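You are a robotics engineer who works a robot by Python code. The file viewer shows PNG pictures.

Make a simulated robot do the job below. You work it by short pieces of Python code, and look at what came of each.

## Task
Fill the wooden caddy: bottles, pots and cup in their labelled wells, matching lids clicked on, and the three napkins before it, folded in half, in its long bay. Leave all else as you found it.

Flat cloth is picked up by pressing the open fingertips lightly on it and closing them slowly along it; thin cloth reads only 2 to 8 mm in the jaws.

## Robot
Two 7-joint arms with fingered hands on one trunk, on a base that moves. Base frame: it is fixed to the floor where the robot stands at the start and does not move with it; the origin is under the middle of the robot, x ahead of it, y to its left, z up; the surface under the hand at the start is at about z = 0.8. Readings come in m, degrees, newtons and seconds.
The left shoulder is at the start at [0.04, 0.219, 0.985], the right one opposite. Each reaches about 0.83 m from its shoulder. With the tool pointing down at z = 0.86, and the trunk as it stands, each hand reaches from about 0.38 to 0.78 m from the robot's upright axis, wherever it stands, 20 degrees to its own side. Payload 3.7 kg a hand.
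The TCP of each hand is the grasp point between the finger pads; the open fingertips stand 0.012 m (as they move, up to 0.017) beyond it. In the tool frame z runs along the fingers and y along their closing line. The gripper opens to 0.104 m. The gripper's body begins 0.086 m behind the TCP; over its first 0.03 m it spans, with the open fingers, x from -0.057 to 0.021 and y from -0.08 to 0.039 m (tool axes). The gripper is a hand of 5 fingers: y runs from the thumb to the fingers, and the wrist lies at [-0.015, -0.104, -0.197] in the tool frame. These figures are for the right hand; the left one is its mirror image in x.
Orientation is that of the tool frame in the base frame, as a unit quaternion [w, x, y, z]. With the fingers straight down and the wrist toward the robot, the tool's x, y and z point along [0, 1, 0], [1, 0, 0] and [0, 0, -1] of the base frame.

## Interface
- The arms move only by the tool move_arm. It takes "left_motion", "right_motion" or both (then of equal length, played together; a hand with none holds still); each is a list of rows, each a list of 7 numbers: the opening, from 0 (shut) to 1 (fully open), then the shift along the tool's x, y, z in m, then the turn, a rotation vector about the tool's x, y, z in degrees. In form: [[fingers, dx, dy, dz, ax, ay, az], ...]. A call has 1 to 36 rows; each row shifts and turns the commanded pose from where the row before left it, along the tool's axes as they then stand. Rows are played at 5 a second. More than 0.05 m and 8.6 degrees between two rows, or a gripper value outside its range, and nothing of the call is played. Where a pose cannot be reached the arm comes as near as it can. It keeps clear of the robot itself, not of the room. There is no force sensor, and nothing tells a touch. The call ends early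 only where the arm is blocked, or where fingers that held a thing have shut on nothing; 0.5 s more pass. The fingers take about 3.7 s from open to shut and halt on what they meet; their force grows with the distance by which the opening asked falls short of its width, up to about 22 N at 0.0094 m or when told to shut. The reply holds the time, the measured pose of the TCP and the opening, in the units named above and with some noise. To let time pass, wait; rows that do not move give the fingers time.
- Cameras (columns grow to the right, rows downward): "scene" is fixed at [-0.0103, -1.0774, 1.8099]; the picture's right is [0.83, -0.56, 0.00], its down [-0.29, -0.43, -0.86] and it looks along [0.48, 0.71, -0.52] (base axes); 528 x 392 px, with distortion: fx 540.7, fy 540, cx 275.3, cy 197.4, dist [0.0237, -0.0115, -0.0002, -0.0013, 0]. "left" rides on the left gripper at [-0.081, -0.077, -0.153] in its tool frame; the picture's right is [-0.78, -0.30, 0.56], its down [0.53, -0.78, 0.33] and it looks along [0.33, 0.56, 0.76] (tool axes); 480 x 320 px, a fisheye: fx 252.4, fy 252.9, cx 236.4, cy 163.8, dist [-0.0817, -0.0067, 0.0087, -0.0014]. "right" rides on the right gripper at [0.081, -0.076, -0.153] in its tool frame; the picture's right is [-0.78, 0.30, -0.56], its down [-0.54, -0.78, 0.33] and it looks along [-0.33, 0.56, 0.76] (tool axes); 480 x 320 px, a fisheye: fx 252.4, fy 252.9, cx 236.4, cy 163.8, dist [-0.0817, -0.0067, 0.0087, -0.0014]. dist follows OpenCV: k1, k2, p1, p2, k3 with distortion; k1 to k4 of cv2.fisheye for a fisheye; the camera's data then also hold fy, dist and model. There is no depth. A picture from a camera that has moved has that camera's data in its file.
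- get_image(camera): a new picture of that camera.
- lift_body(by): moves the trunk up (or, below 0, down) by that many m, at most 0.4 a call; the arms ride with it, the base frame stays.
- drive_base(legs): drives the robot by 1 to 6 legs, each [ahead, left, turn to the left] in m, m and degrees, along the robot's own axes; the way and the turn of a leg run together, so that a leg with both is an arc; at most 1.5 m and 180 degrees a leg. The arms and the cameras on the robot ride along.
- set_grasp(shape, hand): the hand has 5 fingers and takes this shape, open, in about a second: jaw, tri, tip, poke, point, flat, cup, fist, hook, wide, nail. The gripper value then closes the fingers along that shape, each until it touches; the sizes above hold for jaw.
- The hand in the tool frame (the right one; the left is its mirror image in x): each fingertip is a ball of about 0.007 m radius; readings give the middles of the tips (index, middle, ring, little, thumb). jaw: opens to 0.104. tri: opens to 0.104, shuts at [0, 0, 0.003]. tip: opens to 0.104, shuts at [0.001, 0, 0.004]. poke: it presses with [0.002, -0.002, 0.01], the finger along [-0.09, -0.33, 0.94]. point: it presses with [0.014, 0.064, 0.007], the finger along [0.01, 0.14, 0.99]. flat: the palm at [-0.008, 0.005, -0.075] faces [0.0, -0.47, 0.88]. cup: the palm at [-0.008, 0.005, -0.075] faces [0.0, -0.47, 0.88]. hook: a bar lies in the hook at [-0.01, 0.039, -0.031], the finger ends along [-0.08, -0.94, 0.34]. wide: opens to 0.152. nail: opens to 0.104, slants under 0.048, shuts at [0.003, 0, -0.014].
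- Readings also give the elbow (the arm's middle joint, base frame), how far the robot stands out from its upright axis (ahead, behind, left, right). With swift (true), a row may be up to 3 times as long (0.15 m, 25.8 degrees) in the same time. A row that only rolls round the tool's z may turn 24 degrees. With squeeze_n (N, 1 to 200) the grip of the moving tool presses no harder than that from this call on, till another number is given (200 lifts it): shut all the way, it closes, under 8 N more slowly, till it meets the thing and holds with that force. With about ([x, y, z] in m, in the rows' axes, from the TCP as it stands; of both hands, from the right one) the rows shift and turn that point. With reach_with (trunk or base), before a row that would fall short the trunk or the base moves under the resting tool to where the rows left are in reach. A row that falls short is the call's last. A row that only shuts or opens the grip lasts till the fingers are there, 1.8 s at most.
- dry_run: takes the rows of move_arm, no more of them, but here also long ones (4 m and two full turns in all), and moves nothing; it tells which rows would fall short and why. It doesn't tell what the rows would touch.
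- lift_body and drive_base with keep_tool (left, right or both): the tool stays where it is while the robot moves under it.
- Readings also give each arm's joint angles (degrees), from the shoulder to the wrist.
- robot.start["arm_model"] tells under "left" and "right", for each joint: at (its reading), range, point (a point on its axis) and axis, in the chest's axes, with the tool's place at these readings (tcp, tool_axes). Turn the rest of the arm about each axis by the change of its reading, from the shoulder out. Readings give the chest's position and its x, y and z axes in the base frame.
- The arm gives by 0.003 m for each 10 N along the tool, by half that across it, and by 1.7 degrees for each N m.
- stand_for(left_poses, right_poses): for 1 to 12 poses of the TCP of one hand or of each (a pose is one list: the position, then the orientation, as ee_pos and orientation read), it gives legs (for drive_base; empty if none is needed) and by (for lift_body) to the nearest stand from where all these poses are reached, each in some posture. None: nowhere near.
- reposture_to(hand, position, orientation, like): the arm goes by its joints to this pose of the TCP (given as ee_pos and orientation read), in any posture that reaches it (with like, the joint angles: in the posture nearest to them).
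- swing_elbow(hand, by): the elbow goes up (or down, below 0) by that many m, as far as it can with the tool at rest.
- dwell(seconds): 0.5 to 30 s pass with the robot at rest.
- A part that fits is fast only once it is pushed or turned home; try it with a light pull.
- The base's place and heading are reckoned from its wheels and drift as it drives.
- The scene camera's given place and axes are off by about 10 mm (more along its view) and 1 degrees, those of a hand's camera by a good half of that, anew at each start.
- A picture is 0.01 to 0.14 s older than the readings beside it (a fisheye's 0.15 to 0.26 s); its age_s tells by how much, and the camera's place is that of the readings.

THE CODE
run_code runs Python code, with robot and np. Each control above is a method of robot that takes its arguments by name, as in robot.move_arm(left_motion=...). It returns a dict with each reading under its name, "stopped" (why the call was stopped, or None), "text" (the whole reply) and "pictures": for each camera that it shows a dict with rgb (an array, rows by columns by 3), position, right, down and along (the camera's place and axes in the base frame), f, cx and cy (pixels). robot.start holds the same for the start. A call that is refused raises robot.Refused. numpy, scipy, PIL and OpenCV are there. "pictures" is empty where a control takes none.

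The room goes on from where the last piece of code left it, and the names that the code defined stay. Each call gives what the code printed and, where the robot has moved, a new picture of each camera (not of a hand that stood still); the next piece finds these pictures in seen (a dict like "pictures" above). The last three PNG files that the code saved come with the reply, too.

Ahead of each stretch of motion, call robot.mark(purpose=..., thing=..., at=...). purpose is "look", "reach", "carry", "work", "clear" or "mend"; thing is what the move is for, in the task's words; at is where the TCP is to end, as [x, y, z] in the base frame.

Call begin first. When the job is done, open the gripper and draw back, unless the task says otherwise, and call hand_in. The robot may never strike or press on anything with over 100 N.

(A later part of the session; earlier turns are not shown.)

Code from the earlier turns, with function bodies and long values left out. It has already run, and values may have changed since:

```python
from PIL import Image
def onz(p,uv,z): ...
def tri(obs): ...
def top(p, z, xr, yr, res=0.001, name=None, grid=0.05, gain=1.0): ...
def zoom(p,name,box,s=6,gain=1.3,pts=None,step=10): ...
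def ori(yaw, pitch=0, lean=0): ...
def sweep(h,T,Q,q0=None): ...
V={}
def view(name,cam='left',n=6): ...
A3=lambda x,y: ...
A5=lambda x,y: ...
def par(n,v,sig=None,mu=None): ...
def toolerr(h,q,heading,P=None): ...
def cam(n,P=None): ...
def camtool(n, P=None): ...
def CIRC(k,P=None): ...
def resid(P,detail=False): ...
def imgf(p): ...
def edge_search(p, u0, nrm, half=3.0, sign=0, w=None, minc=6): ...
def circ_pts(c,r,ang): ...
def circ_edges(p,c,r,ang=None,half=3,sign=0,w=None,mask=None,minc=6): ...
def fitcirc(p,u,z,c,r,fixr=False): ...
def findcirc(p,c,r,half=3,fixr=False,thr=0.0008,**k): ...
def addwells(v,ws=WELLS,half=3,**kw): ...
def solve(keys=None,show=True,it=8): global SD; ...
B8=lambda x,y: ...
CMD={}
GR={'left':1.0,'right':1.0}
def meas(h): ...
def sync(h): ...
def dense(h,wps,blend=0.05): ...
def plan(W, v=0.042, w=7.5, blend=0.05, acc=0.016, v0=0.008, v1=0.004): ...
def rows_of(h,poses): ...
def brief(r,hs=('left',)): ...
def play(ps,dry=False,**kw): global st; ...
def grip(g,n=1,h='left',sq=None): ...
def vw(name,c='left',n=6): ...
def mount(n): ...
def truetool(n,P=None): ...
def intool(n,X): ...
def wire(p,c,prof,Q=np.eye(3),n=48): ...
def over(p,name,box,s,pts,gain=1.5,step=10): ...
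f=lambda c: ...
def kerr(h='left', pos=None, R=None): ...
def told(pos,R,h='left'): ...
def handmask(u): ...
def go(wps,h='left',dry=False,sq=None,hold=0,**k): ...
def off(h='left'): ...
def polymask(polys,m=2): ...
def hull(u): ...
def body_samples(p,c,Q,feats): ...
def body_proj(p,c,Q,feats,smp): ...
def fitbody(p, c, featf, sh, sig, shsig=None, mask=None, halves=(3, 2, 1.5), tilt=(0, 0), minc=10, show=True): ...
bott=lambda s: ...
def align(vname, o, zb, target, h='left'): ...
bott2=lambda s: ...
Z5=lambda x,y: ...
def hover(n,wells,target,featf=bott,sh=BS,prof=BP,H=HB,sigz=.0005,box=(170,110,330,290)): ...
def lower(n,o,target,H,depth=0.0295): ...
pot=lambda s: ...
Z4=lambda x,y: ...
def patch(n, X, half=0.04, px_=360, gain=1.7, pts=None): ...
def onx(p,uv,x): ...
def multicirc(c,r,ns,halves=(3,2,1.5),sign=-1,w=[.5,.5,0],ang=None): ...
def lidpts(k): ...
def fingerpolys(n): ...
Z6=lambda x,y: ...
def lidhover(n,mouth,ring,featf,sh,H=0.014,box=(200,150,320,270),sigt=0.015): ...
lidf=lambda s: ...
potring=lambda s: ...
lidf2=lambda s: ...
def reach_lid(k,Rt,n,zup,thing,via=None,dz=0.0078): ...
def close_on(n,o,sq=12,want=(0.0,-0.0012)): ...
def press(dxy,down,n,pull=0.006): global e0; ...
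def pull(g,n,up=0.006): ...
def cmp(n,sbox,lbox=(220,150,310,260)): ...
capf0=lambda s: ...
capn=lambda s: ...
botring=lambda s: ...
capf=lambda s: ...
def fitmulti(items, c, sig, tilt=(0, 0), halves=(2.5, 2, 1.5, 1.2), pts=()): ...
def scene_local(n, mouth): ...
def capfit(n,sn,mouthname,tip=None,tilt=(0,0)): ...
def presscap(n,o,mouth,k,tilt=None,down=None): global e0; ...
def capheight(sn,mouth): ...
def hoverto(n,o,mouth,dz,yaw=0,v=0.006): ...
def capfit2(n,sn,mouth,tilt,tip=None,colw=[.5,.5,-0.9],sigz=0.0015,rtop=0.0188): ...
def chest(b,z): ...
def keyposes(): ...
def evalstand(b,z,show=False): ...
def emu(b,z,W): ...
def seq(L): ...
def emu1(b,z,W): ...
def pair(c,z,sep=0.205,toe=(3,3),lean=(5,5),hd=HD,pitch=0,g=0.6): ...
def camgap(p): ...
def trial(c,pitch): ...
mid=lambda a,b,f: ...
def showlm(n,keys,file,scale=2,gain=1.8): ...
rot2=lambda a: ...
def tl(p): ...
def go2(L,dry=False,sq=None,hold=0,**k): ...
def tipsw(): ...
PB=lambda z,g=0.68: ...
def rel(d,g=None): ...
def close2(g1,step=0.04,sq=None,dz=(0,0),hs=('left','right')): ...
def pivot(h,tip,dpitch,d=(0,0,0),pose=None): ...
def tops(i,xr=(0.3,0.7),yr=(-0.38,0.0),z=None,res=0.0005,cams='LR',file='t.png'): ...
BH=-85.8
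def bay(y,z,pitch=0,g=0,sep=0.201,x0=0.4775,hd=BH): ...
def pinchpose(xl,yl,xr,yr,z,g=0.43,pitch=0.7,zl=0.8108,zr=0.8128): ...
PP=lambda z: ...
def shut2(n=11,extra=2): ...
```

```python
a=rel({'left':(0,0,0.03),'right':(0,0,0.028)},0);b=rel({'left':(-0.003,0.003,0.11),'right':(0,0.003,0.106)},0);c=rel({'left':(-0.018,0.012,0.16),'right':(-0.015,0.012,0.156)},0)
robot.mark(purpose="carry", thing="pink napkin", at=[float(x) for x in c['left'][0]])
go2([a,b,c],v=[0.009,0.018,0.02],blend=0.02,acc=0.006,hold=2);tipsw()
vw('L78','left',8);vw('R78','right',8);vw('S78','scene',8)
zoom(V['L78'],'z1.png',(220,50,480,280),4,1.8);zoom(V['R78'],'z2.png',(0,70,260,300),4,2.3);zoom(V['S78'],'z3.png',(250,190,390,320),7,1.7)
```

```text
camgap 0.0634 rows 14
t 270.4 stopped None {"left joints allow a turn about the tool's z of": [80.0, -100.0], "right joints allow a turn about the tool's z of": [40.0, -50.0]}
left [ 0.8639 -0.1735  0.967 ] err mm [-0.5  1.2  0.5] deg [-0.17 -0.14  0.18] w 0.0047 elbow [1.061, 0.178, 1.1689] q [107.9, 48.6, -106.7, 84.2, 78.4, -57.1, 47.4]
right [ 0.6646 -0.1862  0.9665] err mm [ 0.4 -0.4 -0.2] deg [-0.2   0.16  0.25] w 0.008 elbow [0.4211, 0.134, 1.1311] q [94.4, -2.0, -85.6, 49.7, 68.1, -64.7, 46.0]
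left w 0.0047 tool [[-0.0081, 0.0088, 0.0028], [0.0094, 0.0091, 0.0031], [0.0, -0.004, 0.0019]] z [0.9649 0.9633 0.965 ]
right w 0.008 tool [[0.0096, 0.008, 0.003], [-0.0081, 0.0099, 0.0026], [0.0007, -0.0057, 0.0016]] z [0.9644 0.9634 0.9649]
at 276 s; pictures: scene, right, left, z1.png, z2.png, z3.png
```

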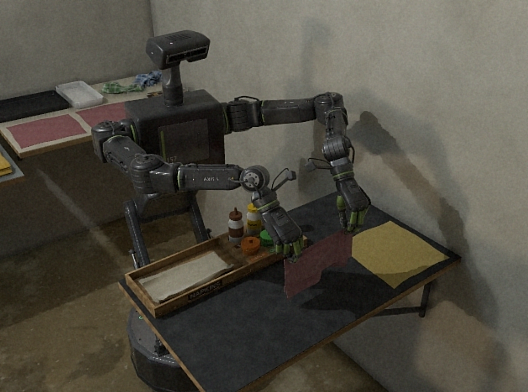

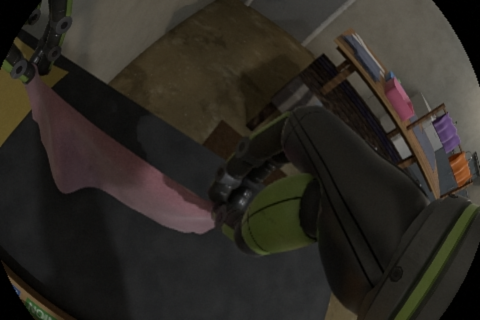

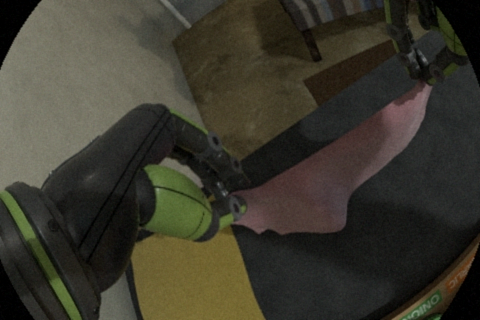

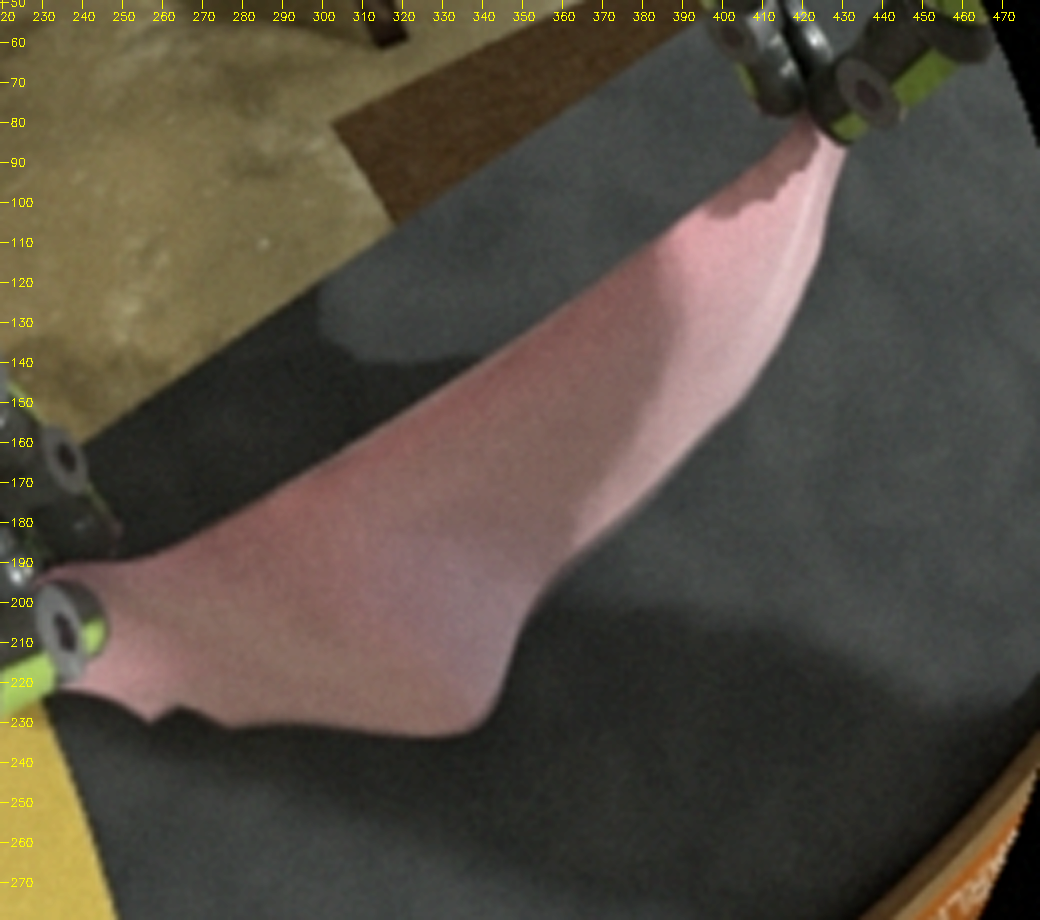

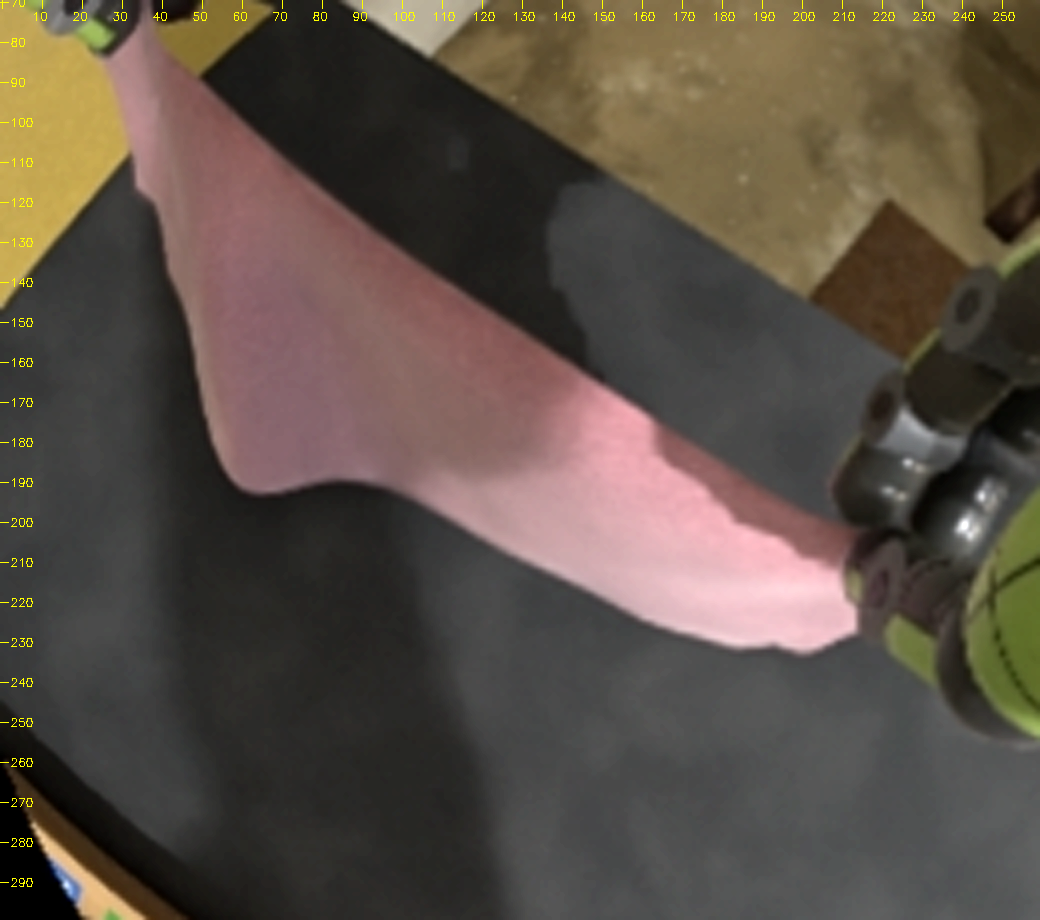

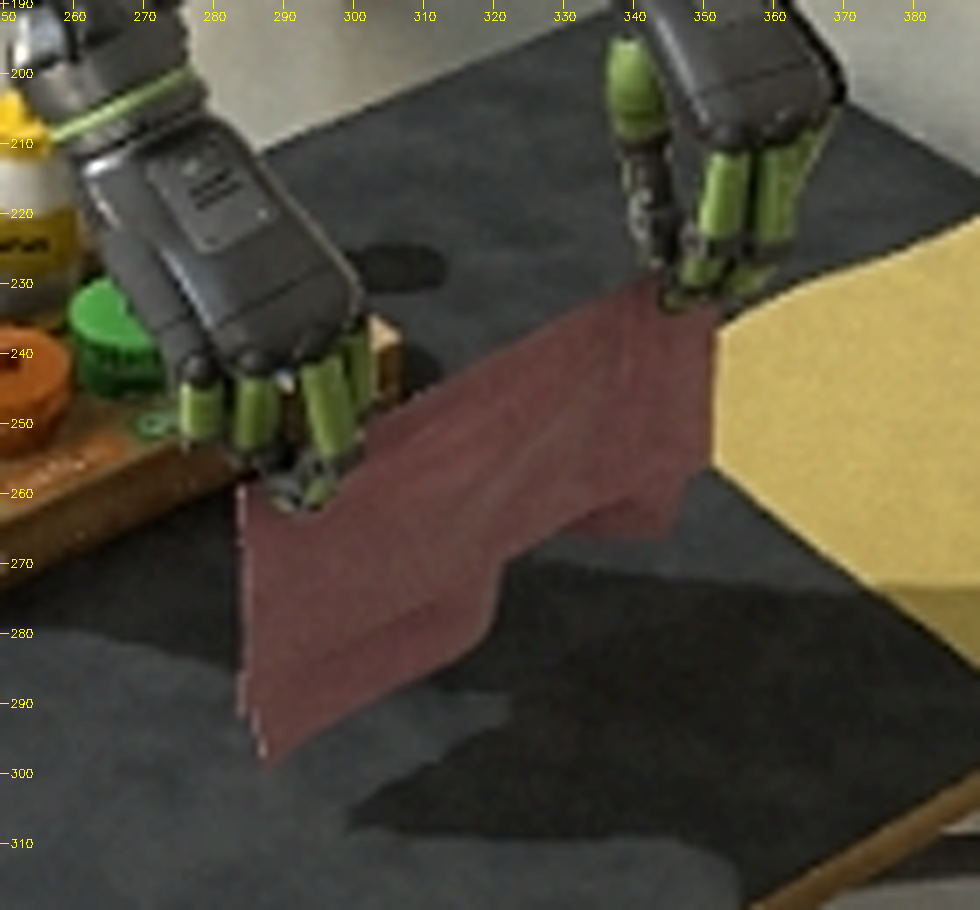

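```python
def bay(y,z,pitch=0,g=0,sep=0.2045,x0=0.4785,hd=BH,lean=(-1,11),toe=(2,2)): return tl(pair((x0-(y-0.062)*0.0734,y),z,sep=sep,toe=toe,lean=lean,hd=hd,pitch=pitch,g=g))
a=tl(pair((0.56,-0.15),0.972,sep=0.2045,toe=(2,2),lean=(0,10),hd=-86,g=0))
b=bay(-0.075,0.975)
robot.mark(purpose="carry", thing="pink napkin", at=[float(x) for x in b['left'][0]])
go2([a,b],v=0.025,blend=0.06,acc=0.005,v1=0.003,hold=3);tipsw()
vw('L79','left',6);vw('R79','right',6);vw('S79','scene',6)
zoom(V['L79'],'z1.png',(220,50,480,280),4,1.8);zoom(V['R79'],'z2.png',(0,70,260,300),4,2.3);zoom(V['S79'],'z3.png',(130,200,280,330),7,1.7)
```

```text
camgap 0.0634 rows 19
t 280.6 stopped None {"left joints allow a turn about the tool's z of": [140.0, -90.0], "right joints allow a turn about the tool's z of": [130.0, -100.0]}
left [ 0.5906 -0.0676  0.9732] err mm [-0.6  0.3  0. ] deg [-0.01  0.07 -0.  ] w 0.0047 elbow [0.881, 0.1128, 1.2119] q [110.7, 12.9, -104.3, 91.2, 72.2, -78.4, 88.1]
right [ 0.3876 -0.0825  0.9755] err mm [-0.  -0.4  0.6] deg [-0.09  0.1   0.21] w 0.008 elbow [0.1661, 0.2578, 1.11] q [90.1, 51.0, -78.6, 93.7, 78.9, -64.6, 36.3]
left w 0.0047 tool [[-0.0081, 0.0088, 0.0028], [0.0085, 0.0083, 0.0027], [0.0, -0.004, 0.0019]] z [0.9703 0.9707 0.9713]
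right w 0.008 tool [[0.0081, 0.0061, 0.0016], [-0.0088, 0.0103, 0.0027], [0.0018, -0.0026, -0.0001]] z [0.9755 0.9712 0.9759]
at 281 s; pictures: scene, right, left, z1.png, z2.png, z3.png
```

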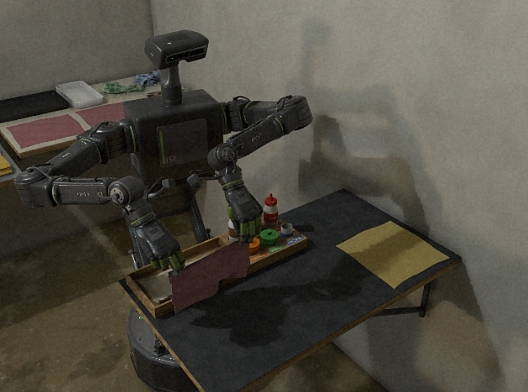

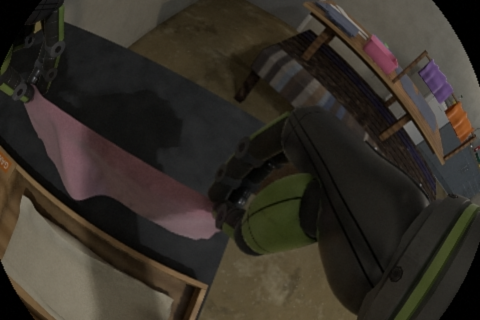

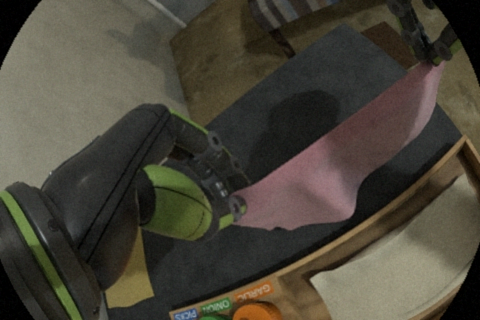

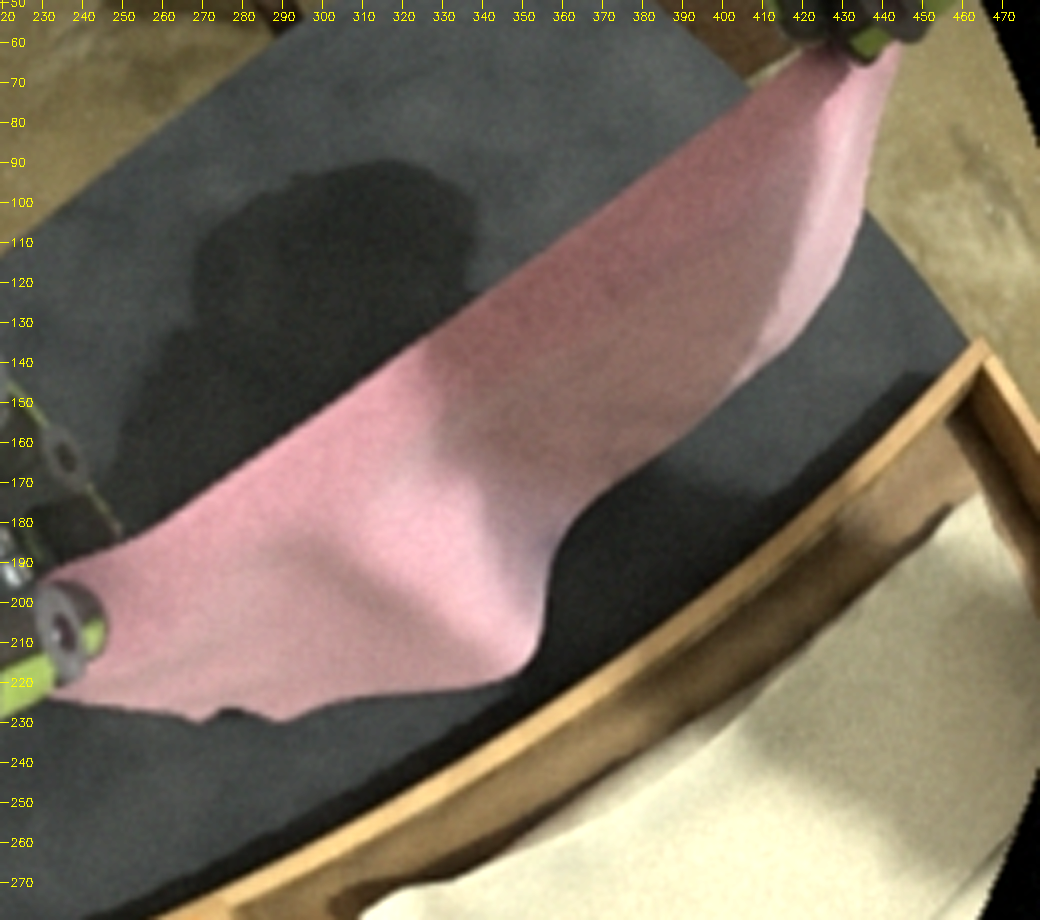

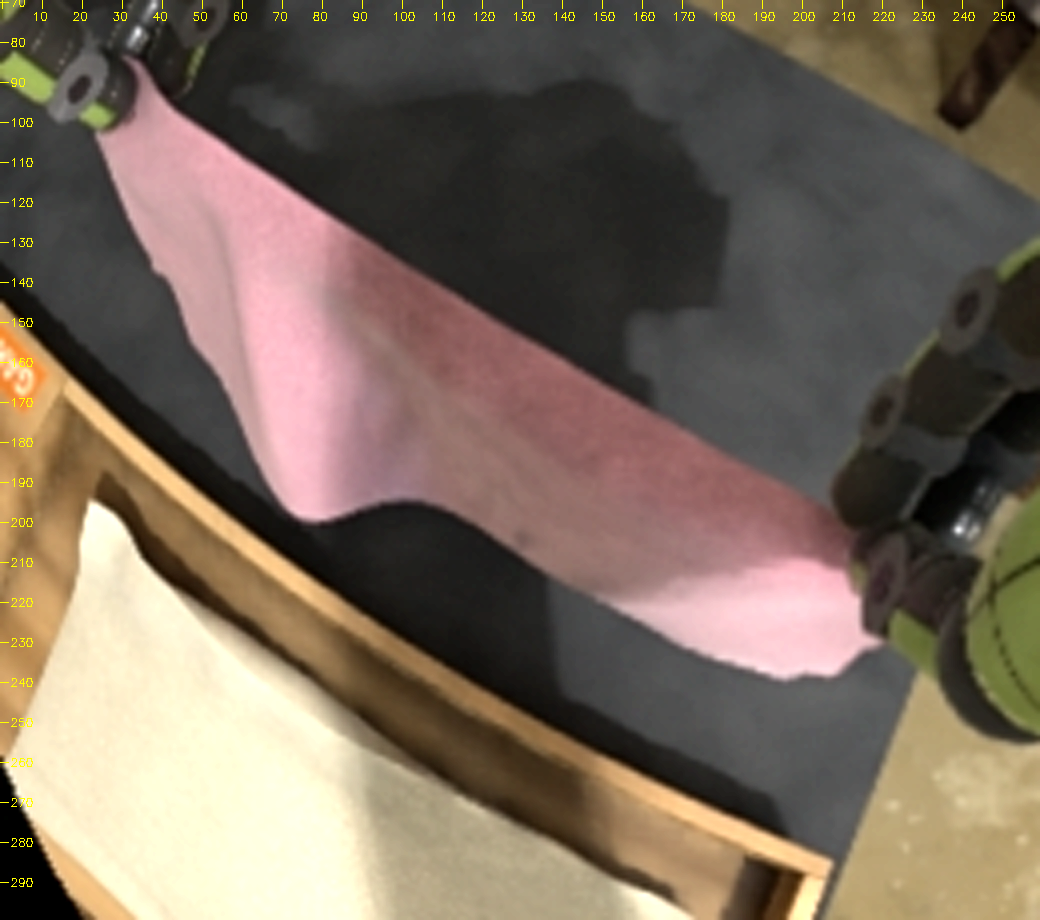

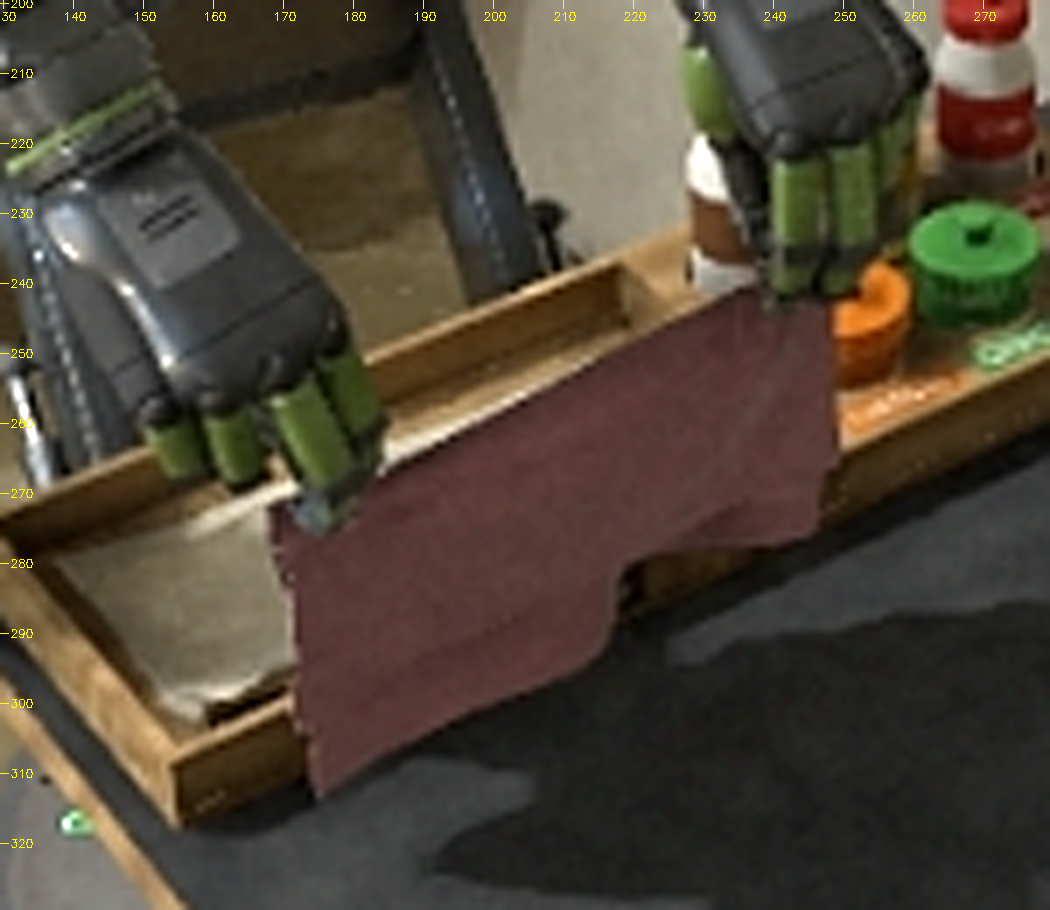

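```python
L=cam('L79');R_=cam('R79');S=cam('S79')
for nm,o in (('flute',[(L,(350,216)),(R_,(77,200))]),('E long',[(L,(290,229.5)),(S,(246,276))]),('E short',[(L,(269,229.5)),(S,(249.3,265.5))]),('W long',[(R_,(197,239.5)),(S,(175,314))])):
    print(nm,tri([(c,np.array(u,float)) for c,u in o]))
tops(79,(0.3,0.7),(-0.16,0.12),z=0.835)
```

```text
flute (array([ 0.5294, -0.0441,  0.8249]), [array([0.4, 0.5]), array([ 0.2, -0.6])])
E long (array([ 0.601 , -0.0614,  0.8384]), [array([ 1.2, -0.2]), array([ 0.5, -0.3])])
E short (array([ 0.6119, -0.063 ,  0.8729]), [array([ 1.6, -0.3]), array([ 0.5, -0.4])])
W long (array([ 0.3698, -0.0897,  0.8338]), [array([0.4, 0.5]), array([ 0.3, -0. ])])
at 281 s; pictures: t.png
```

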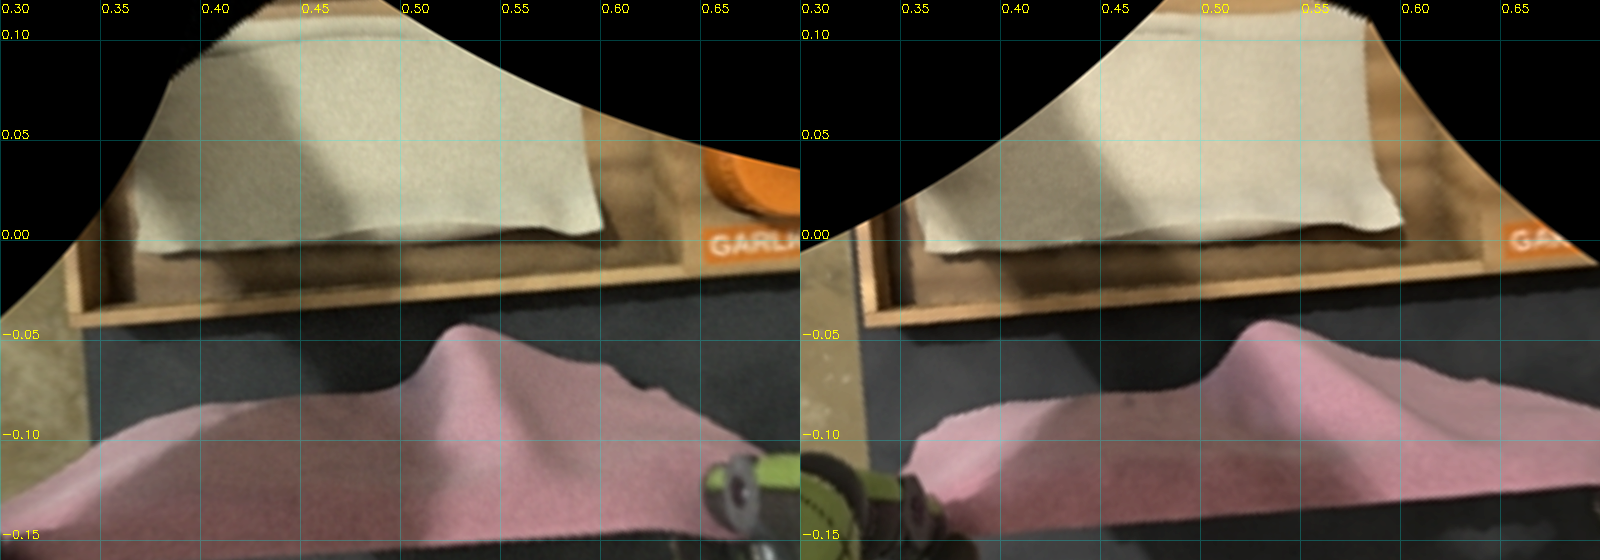

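```python
Lq=[bay(-0.065,0.953,sep=0.2035),bay(-0.035,0.945,sep=0.2035),bay(0.0,0.935,sep=0.2035)]
robot.mark(purpose="carry", thing="pink napkin", at=[float(x) for x in Lq[-1]['left'][0]])
go2(Lq,v=0.011,blend=0.015,acc=0.005,hold=2);tipsw()
vw('L80','left',6);vw('R80','right',6);vw('S80','scene',6)
zoom(V['L80'],'z1.png',(220,50,480,280),4,1.8);zoom(V['R80'],'z2.png',(0,70,260,300),4,2.3);zoom(V['S80'],'z3.png',(130,200,280,330),7,1.7)
```

```text
camgap 0.0664 rows 11
t 283.3 stopped None {"left joints allow a turn about the tool's z of": [220.0, -110.0], "right joints allow a turn about the tool's z of": [150.0, -180.0]}
left [0.5841 0.008  0.9335] err mm [-0.8  0.7 -0. ] deg [-0.01 -0.06  0.05] w 0.0047 elbow [0.877, 0.1111, 1.2071] q [109.9, 12.2, -105.9, 106.9, 68.5, -82.2, 104.4]
right [ 0.3823 -0.0081  0.9353] err mm [-0.2 -1.1  0.4] deg [-0.09  0.22  0.1 ] w 0.008 elbow [0.1319, 0.3149, 1.0982] q [86.2, 63.0, -81.0, 112.6, 73.6, -60.9, 45.1]
left w 0.0047 tool [[-0.0081, 0.0088, 0.0028], [0.0085, 0.0083, 0.0027], [0.0, -0.004, 0.0019]] z [0.9306 0.931  0.9316]
right w 0.008 tool [[0.0081, 0.0061, 0.0016], [-0.0088, 0.0103, 0.0027], [0.0018, -0.0026, -0.0001]] z [0.9353 0.931  0.9357]
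at 283 s; pictures: scene, right, left, z1.png, z2.png, z3.png
```

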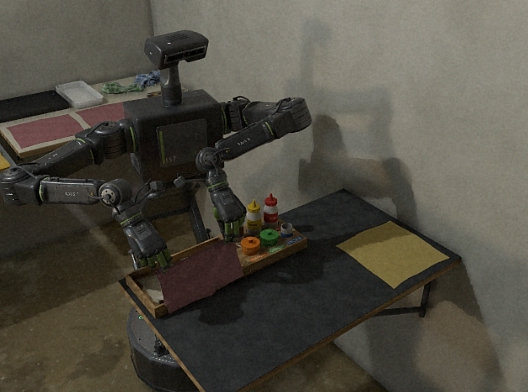

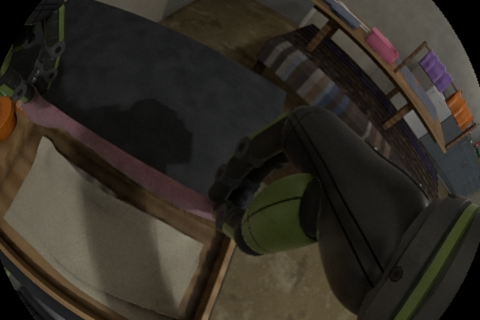

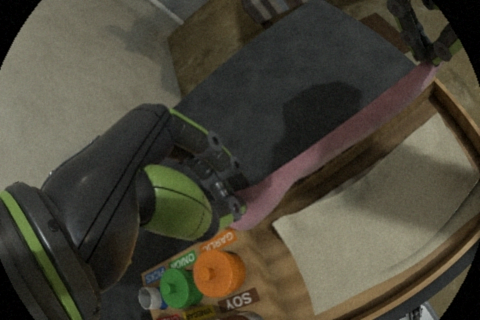

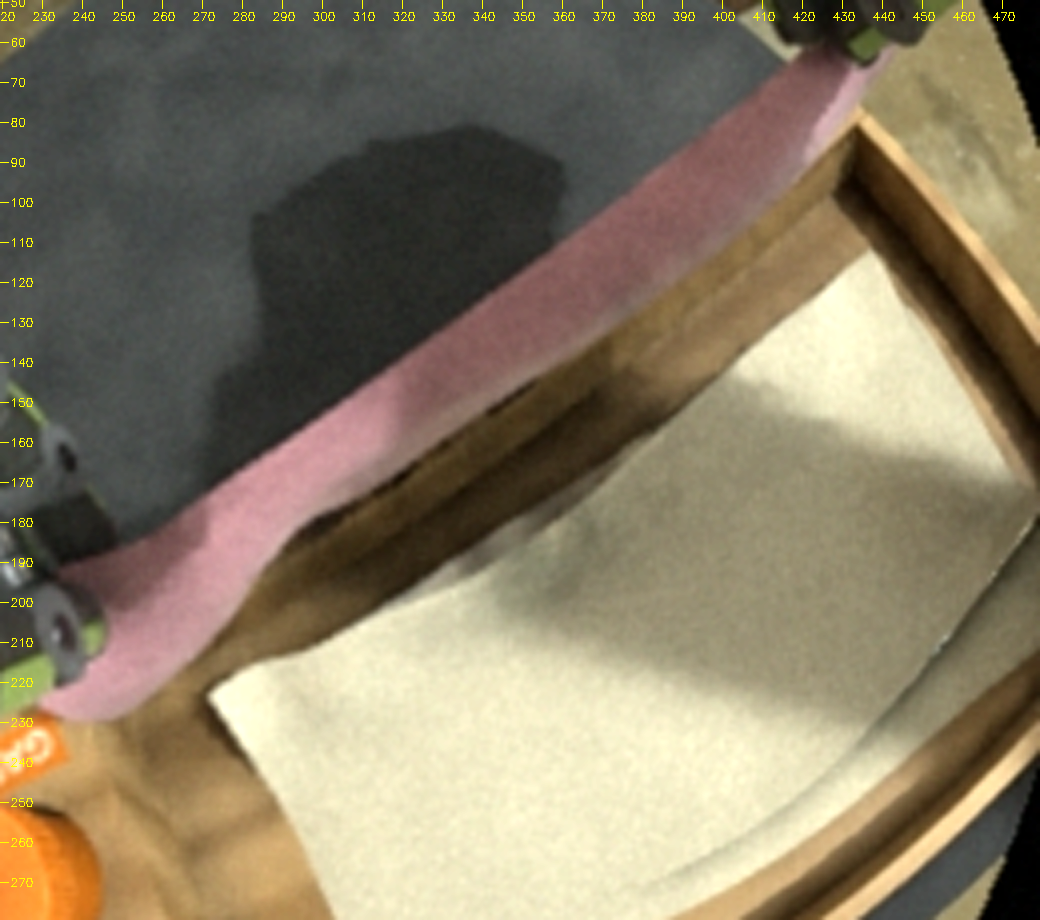

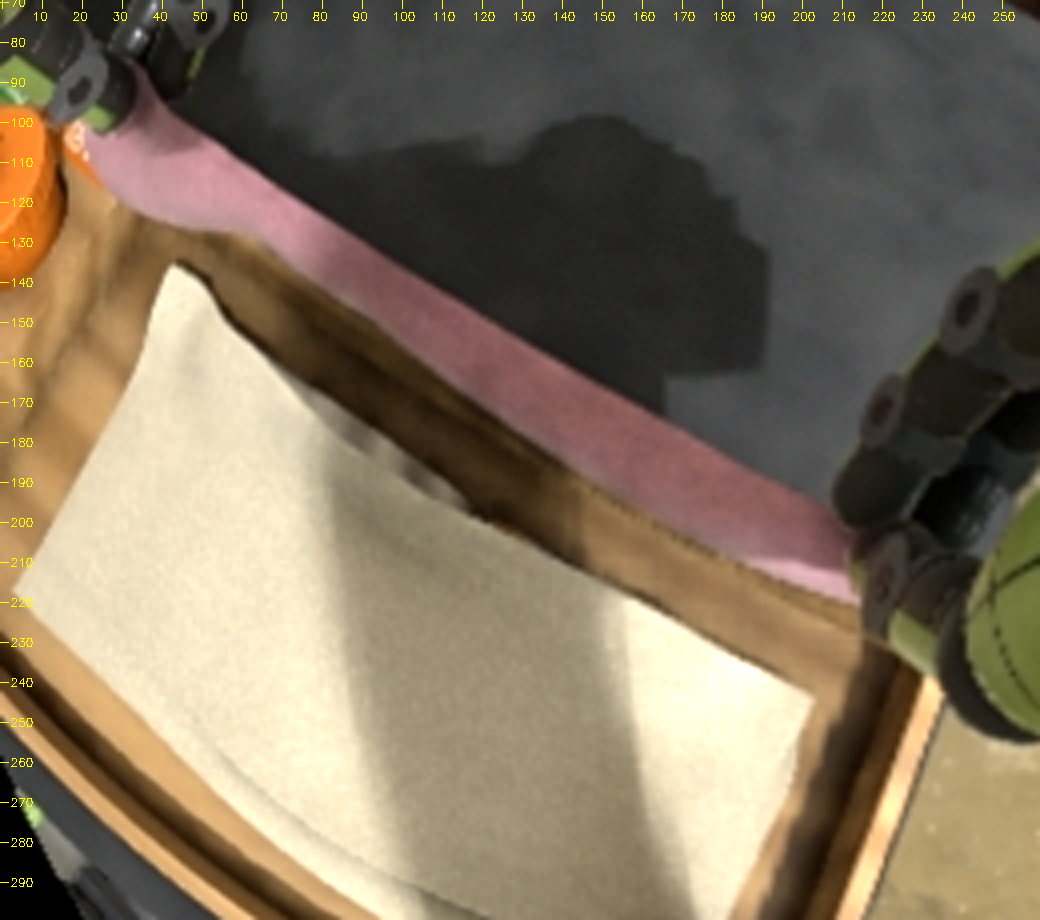

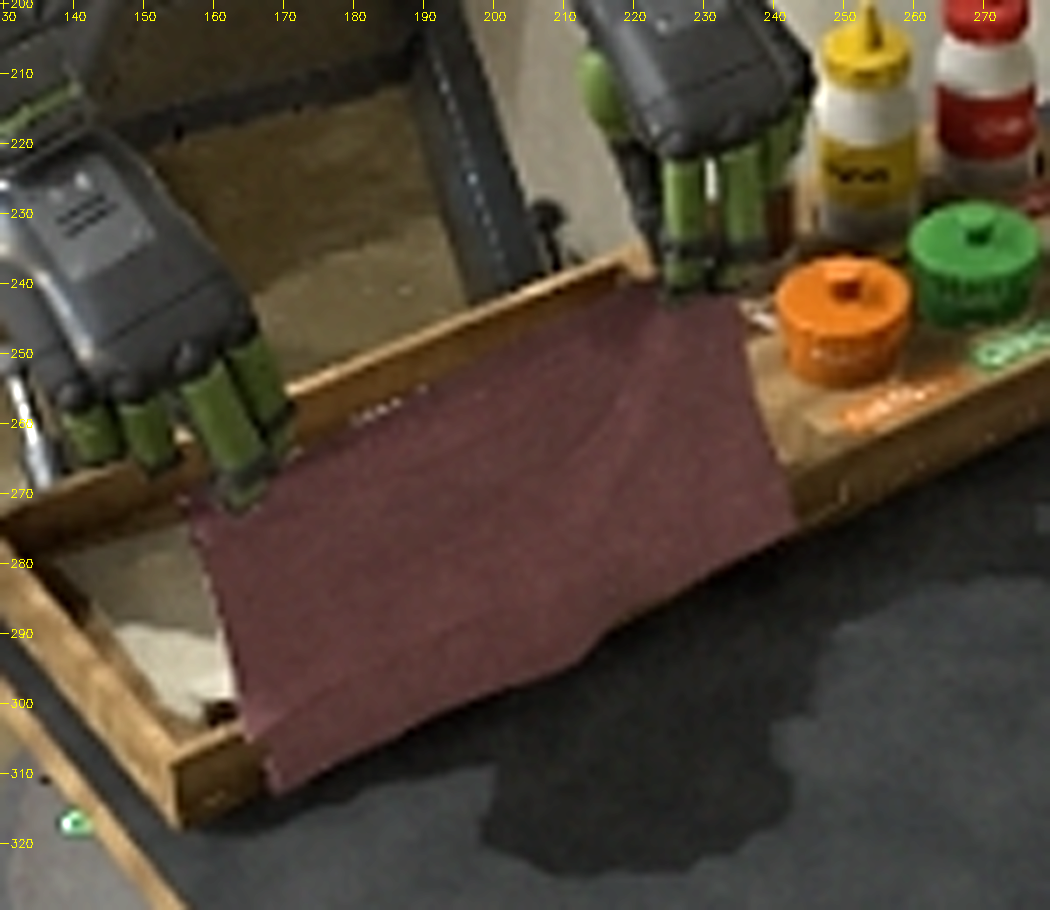

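```python
Lq=[bay(0.025,0.924,sep=0.203),bay(0.06,0.889,sep=0.203),bay(0.106,0.841,sep=0.203)]
robot.mark(purpose="carry", thing="pink napkin", at=[float(x) for x in Lq[-1]['left'][0]])
go2(Lq,v=0.011,blend=0.015,acc=0.005,hold=2);tipsw()
tops(81,(0.3,0.7),(-0.08,0.2),z=0.818)
zoom(vw('S81','scene',10),'z3.png',(115,220,255,325),7,1.5)
```

```text
camgap 0.0661 rows 16
t 286.6 stopped None {"left joints allow a turn about the tool's z of": [90.0, -60.0], "right joints allow a turn about the tool's z of": [120.0, -210.0]}
left [0.5758 0.1148 0.8399] err mm [-0.6  0.9 -0.1] deg [ 0.02 -0.04  0.14] w 0.0047 elbow [0.8229, 0.1011, 1.1611] q [101.5, 2.6, -112.7, 120.8, 58.8, -88.6, 130.0]
right [0.374  0.0984 0.8416] err mm [-1.  -0.6  0.6] deg [-0.1   0.25  0.12] w 0.008 elbow [0.1061, 0.4011, 1.0799] q [71.3, 78.6, -86.3, 132.5, 53.7, -49.5, 56.9]
left w 0.0047 tool [[-0.0081, 0.0088, 0.0028], [0.0085, 0.0083, 0.0027], [0.0, -0.004, 0.0019]] z [0.837  0.8374 0.838 ]
right w 0.008 tool [[0.0081, 0.0061, 0.0016], [-0.0088, 0.0103, 0.0027], [0.0018, -0.0026, -0.0001]] z [0.8416 0.8373 0.842 ]
at 287 s; pictures: scene, right, left, t.png, z3.png
```

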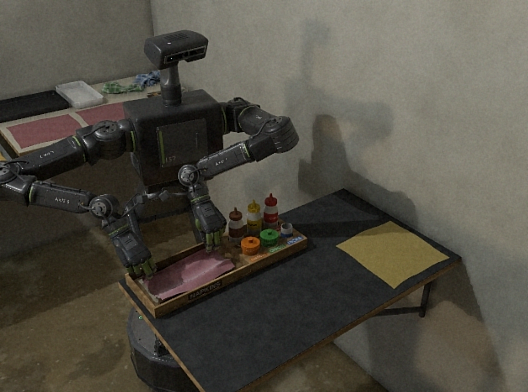

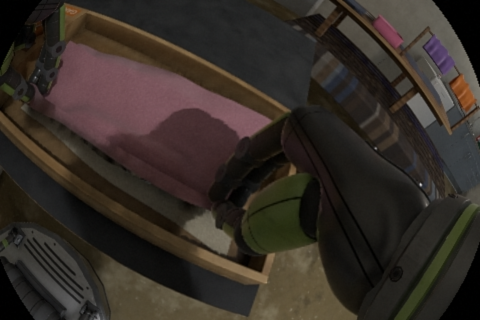

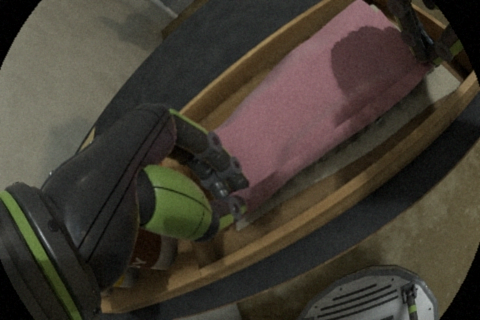

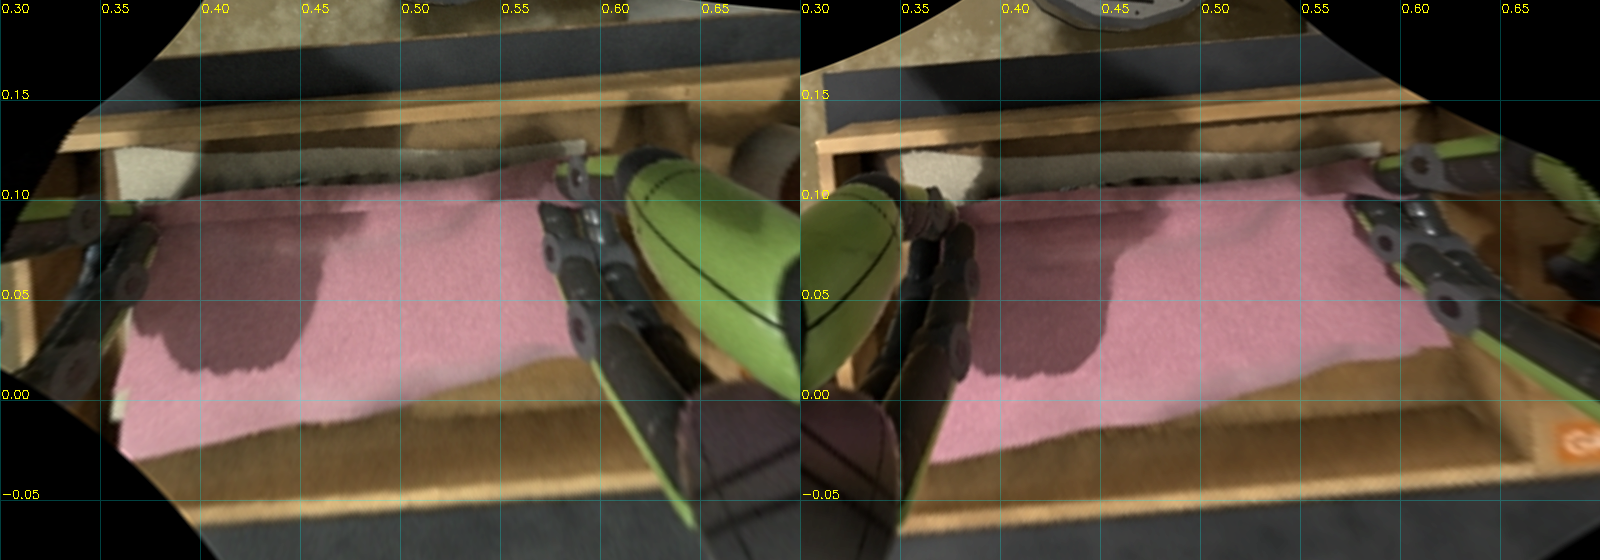

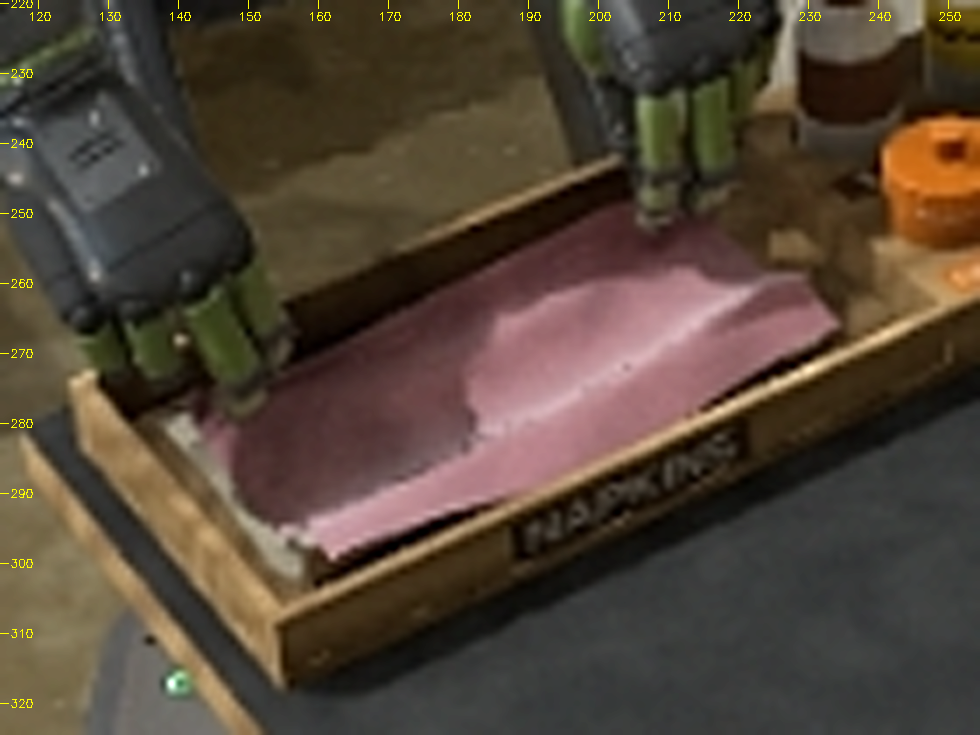

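```python
vw('L81b','left',20);vw('R81b','right',20);vw('S81b','scene',30)
zoom(V['R81b'],'z1.png',(20,10,200,130),6,2.2);zoom(V['L81b'],'z2.png',(200,0,440,160),5,1.7);zoom(V['S81b'],'z3.png',(135,240,245,315),10,1.7)
```

```text
at 287 s; pictures: z1.png, z2.png, z3.png
```

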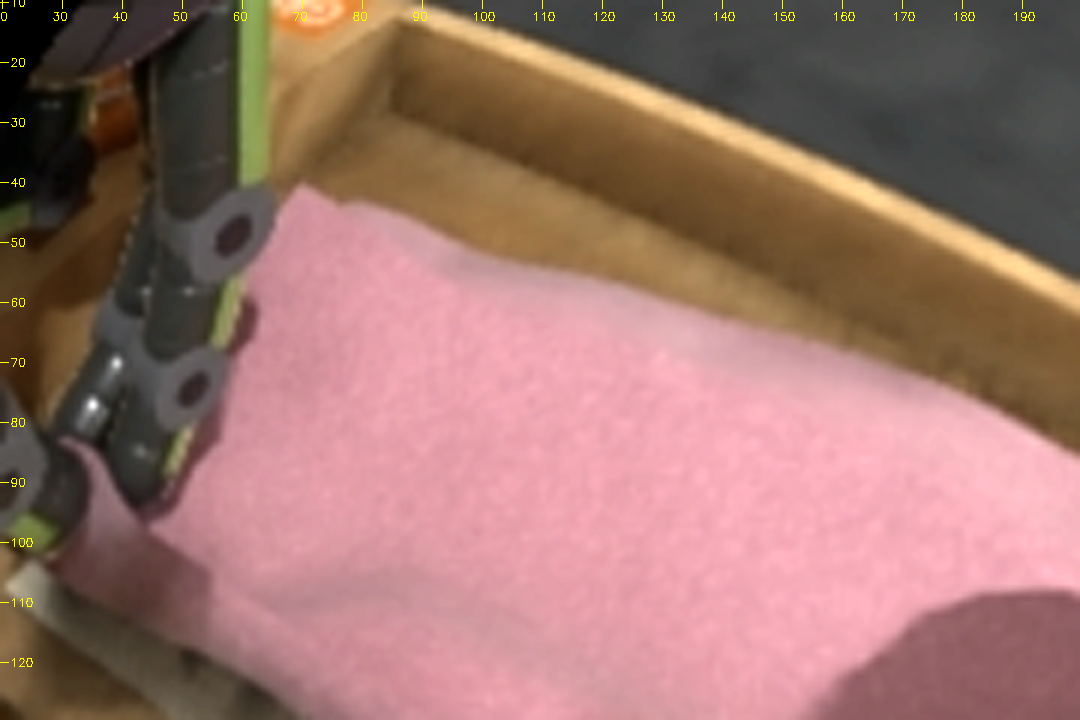

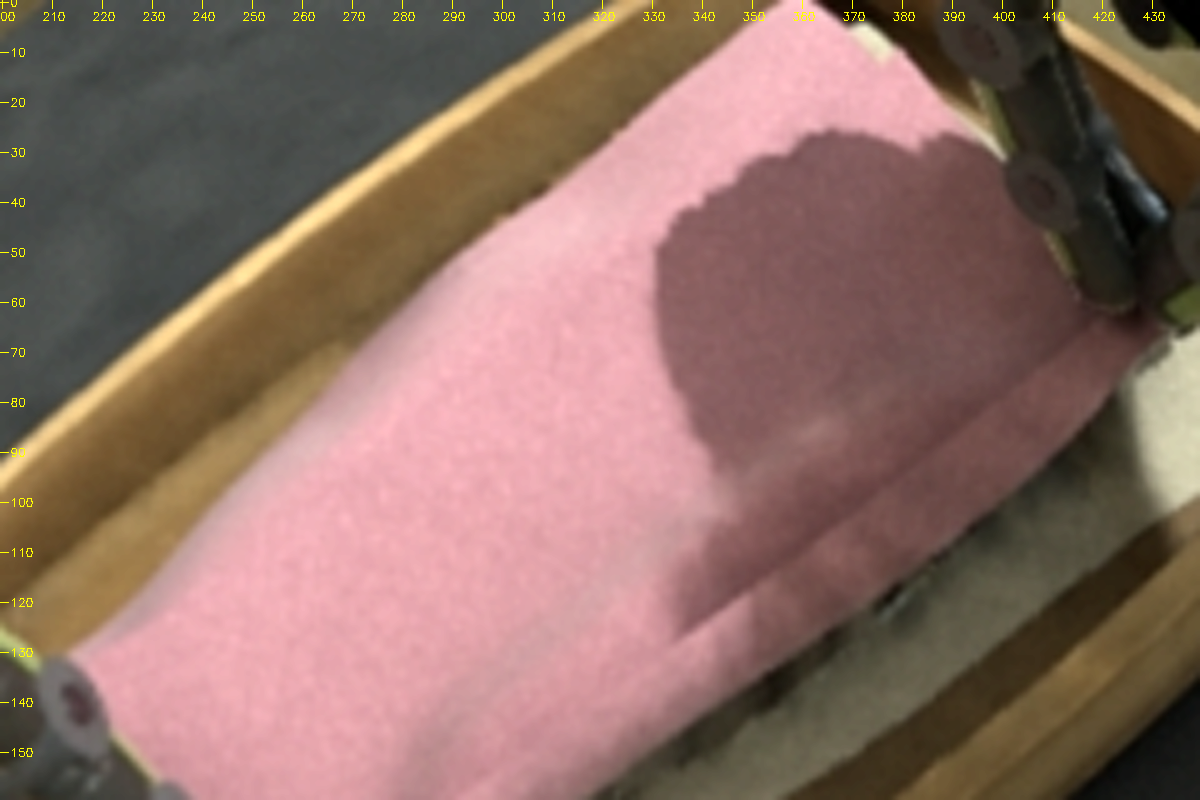

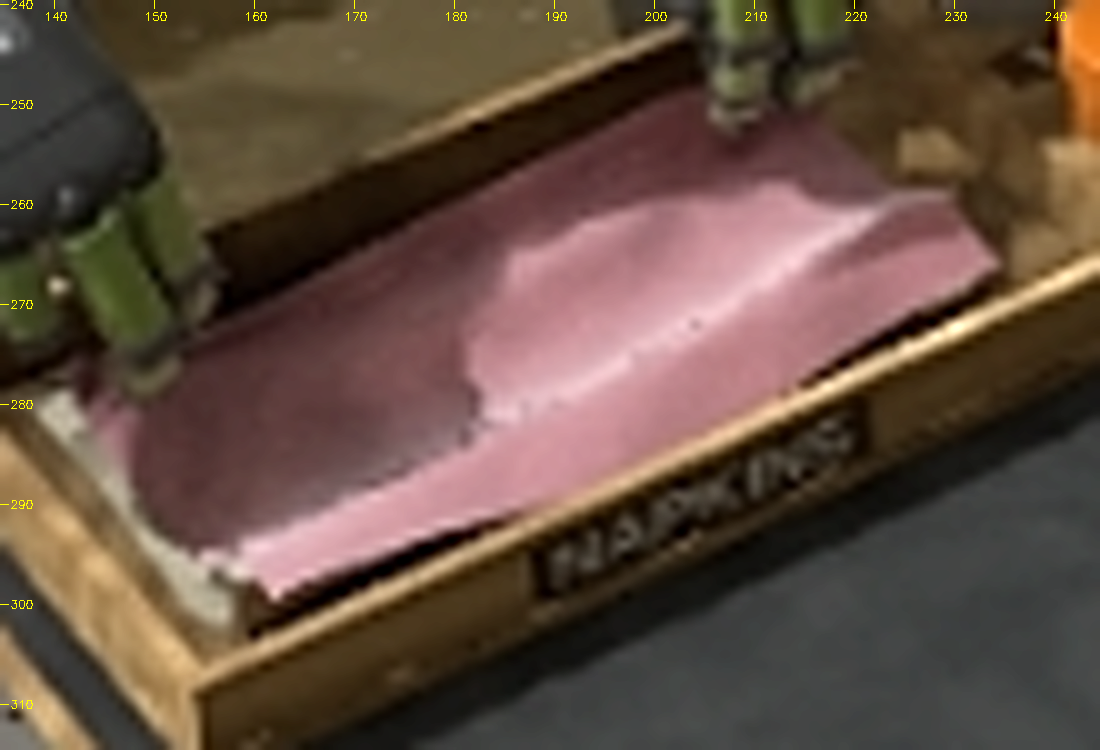

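```python
L=cam('L81b');R_=cam('R81b');S=cam('S81b')
print('E short',tri([(R_,np.array([70,40.])),(S,np.array([229.5,259.3]))]))
print('W long',tri([(L,np.array([360,-0.5])),(S,np.array([162,299.5]))]))
print('W short',tri([(L,np.array([381,11.])),(S,np.array([156,295.]))]))
for z in (0.81,0.82,0.83): print(z,onz(S,np.array([[234.5,266],[215,277.5],[186,291.3],[205,272.]]),z)[:,:2].tolist())
a=top(cam('S75'),0.822,(0.3,0.68),(-0.05,0.17),res=0.0004,gain=1.5,grid=0.02);b=top(S,0.822,(0.3,0.68),(-0.05,0.17),res=0.0004,gain=1.5,grid=0.02)
Image.fromarray(np.vstack([a,b])).save('t.png')
```

```text
E short (array([0.6037, 0.0396, 0.8329]), [array([1.2, 1.5]), array([ 0.4, -0.8])])
W long (array([ 0.3665, -0.0138,  0.8278]), [array([ 1.2, -0.4]), array([0.6, 0. ])])
W short (array([0.361 , 0.0153, 0.8246]), [array([ 1.3, -0.4]), array([0.6, 0. ])])
0.81 [[0.6111281630858306, 0.026819373104451483], [0.5373289750115248, 0.011004134956823952], [0.44109496775492774, 0.0016981512599534287], [0.5243698405531925, 0.049155180050494574]]
0.82 [[0.6051863143171108, 0.015704121638890456], [0.5321133830346642, 4.4521031719479964e-05], [0.4368264133160353, -0.009169882607956259], [0.5192817792397791, 0.037820122216875696]]
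0.83 [[0.5992444655483908, 0.004588870173329429], [0.5268977910578035, -0.01091509289338477], [0.43255785887714293, -0.020037916475865725], [0.5141937179263657, 0.026485064383256818]]
at 287 s; pictures: t.png
```

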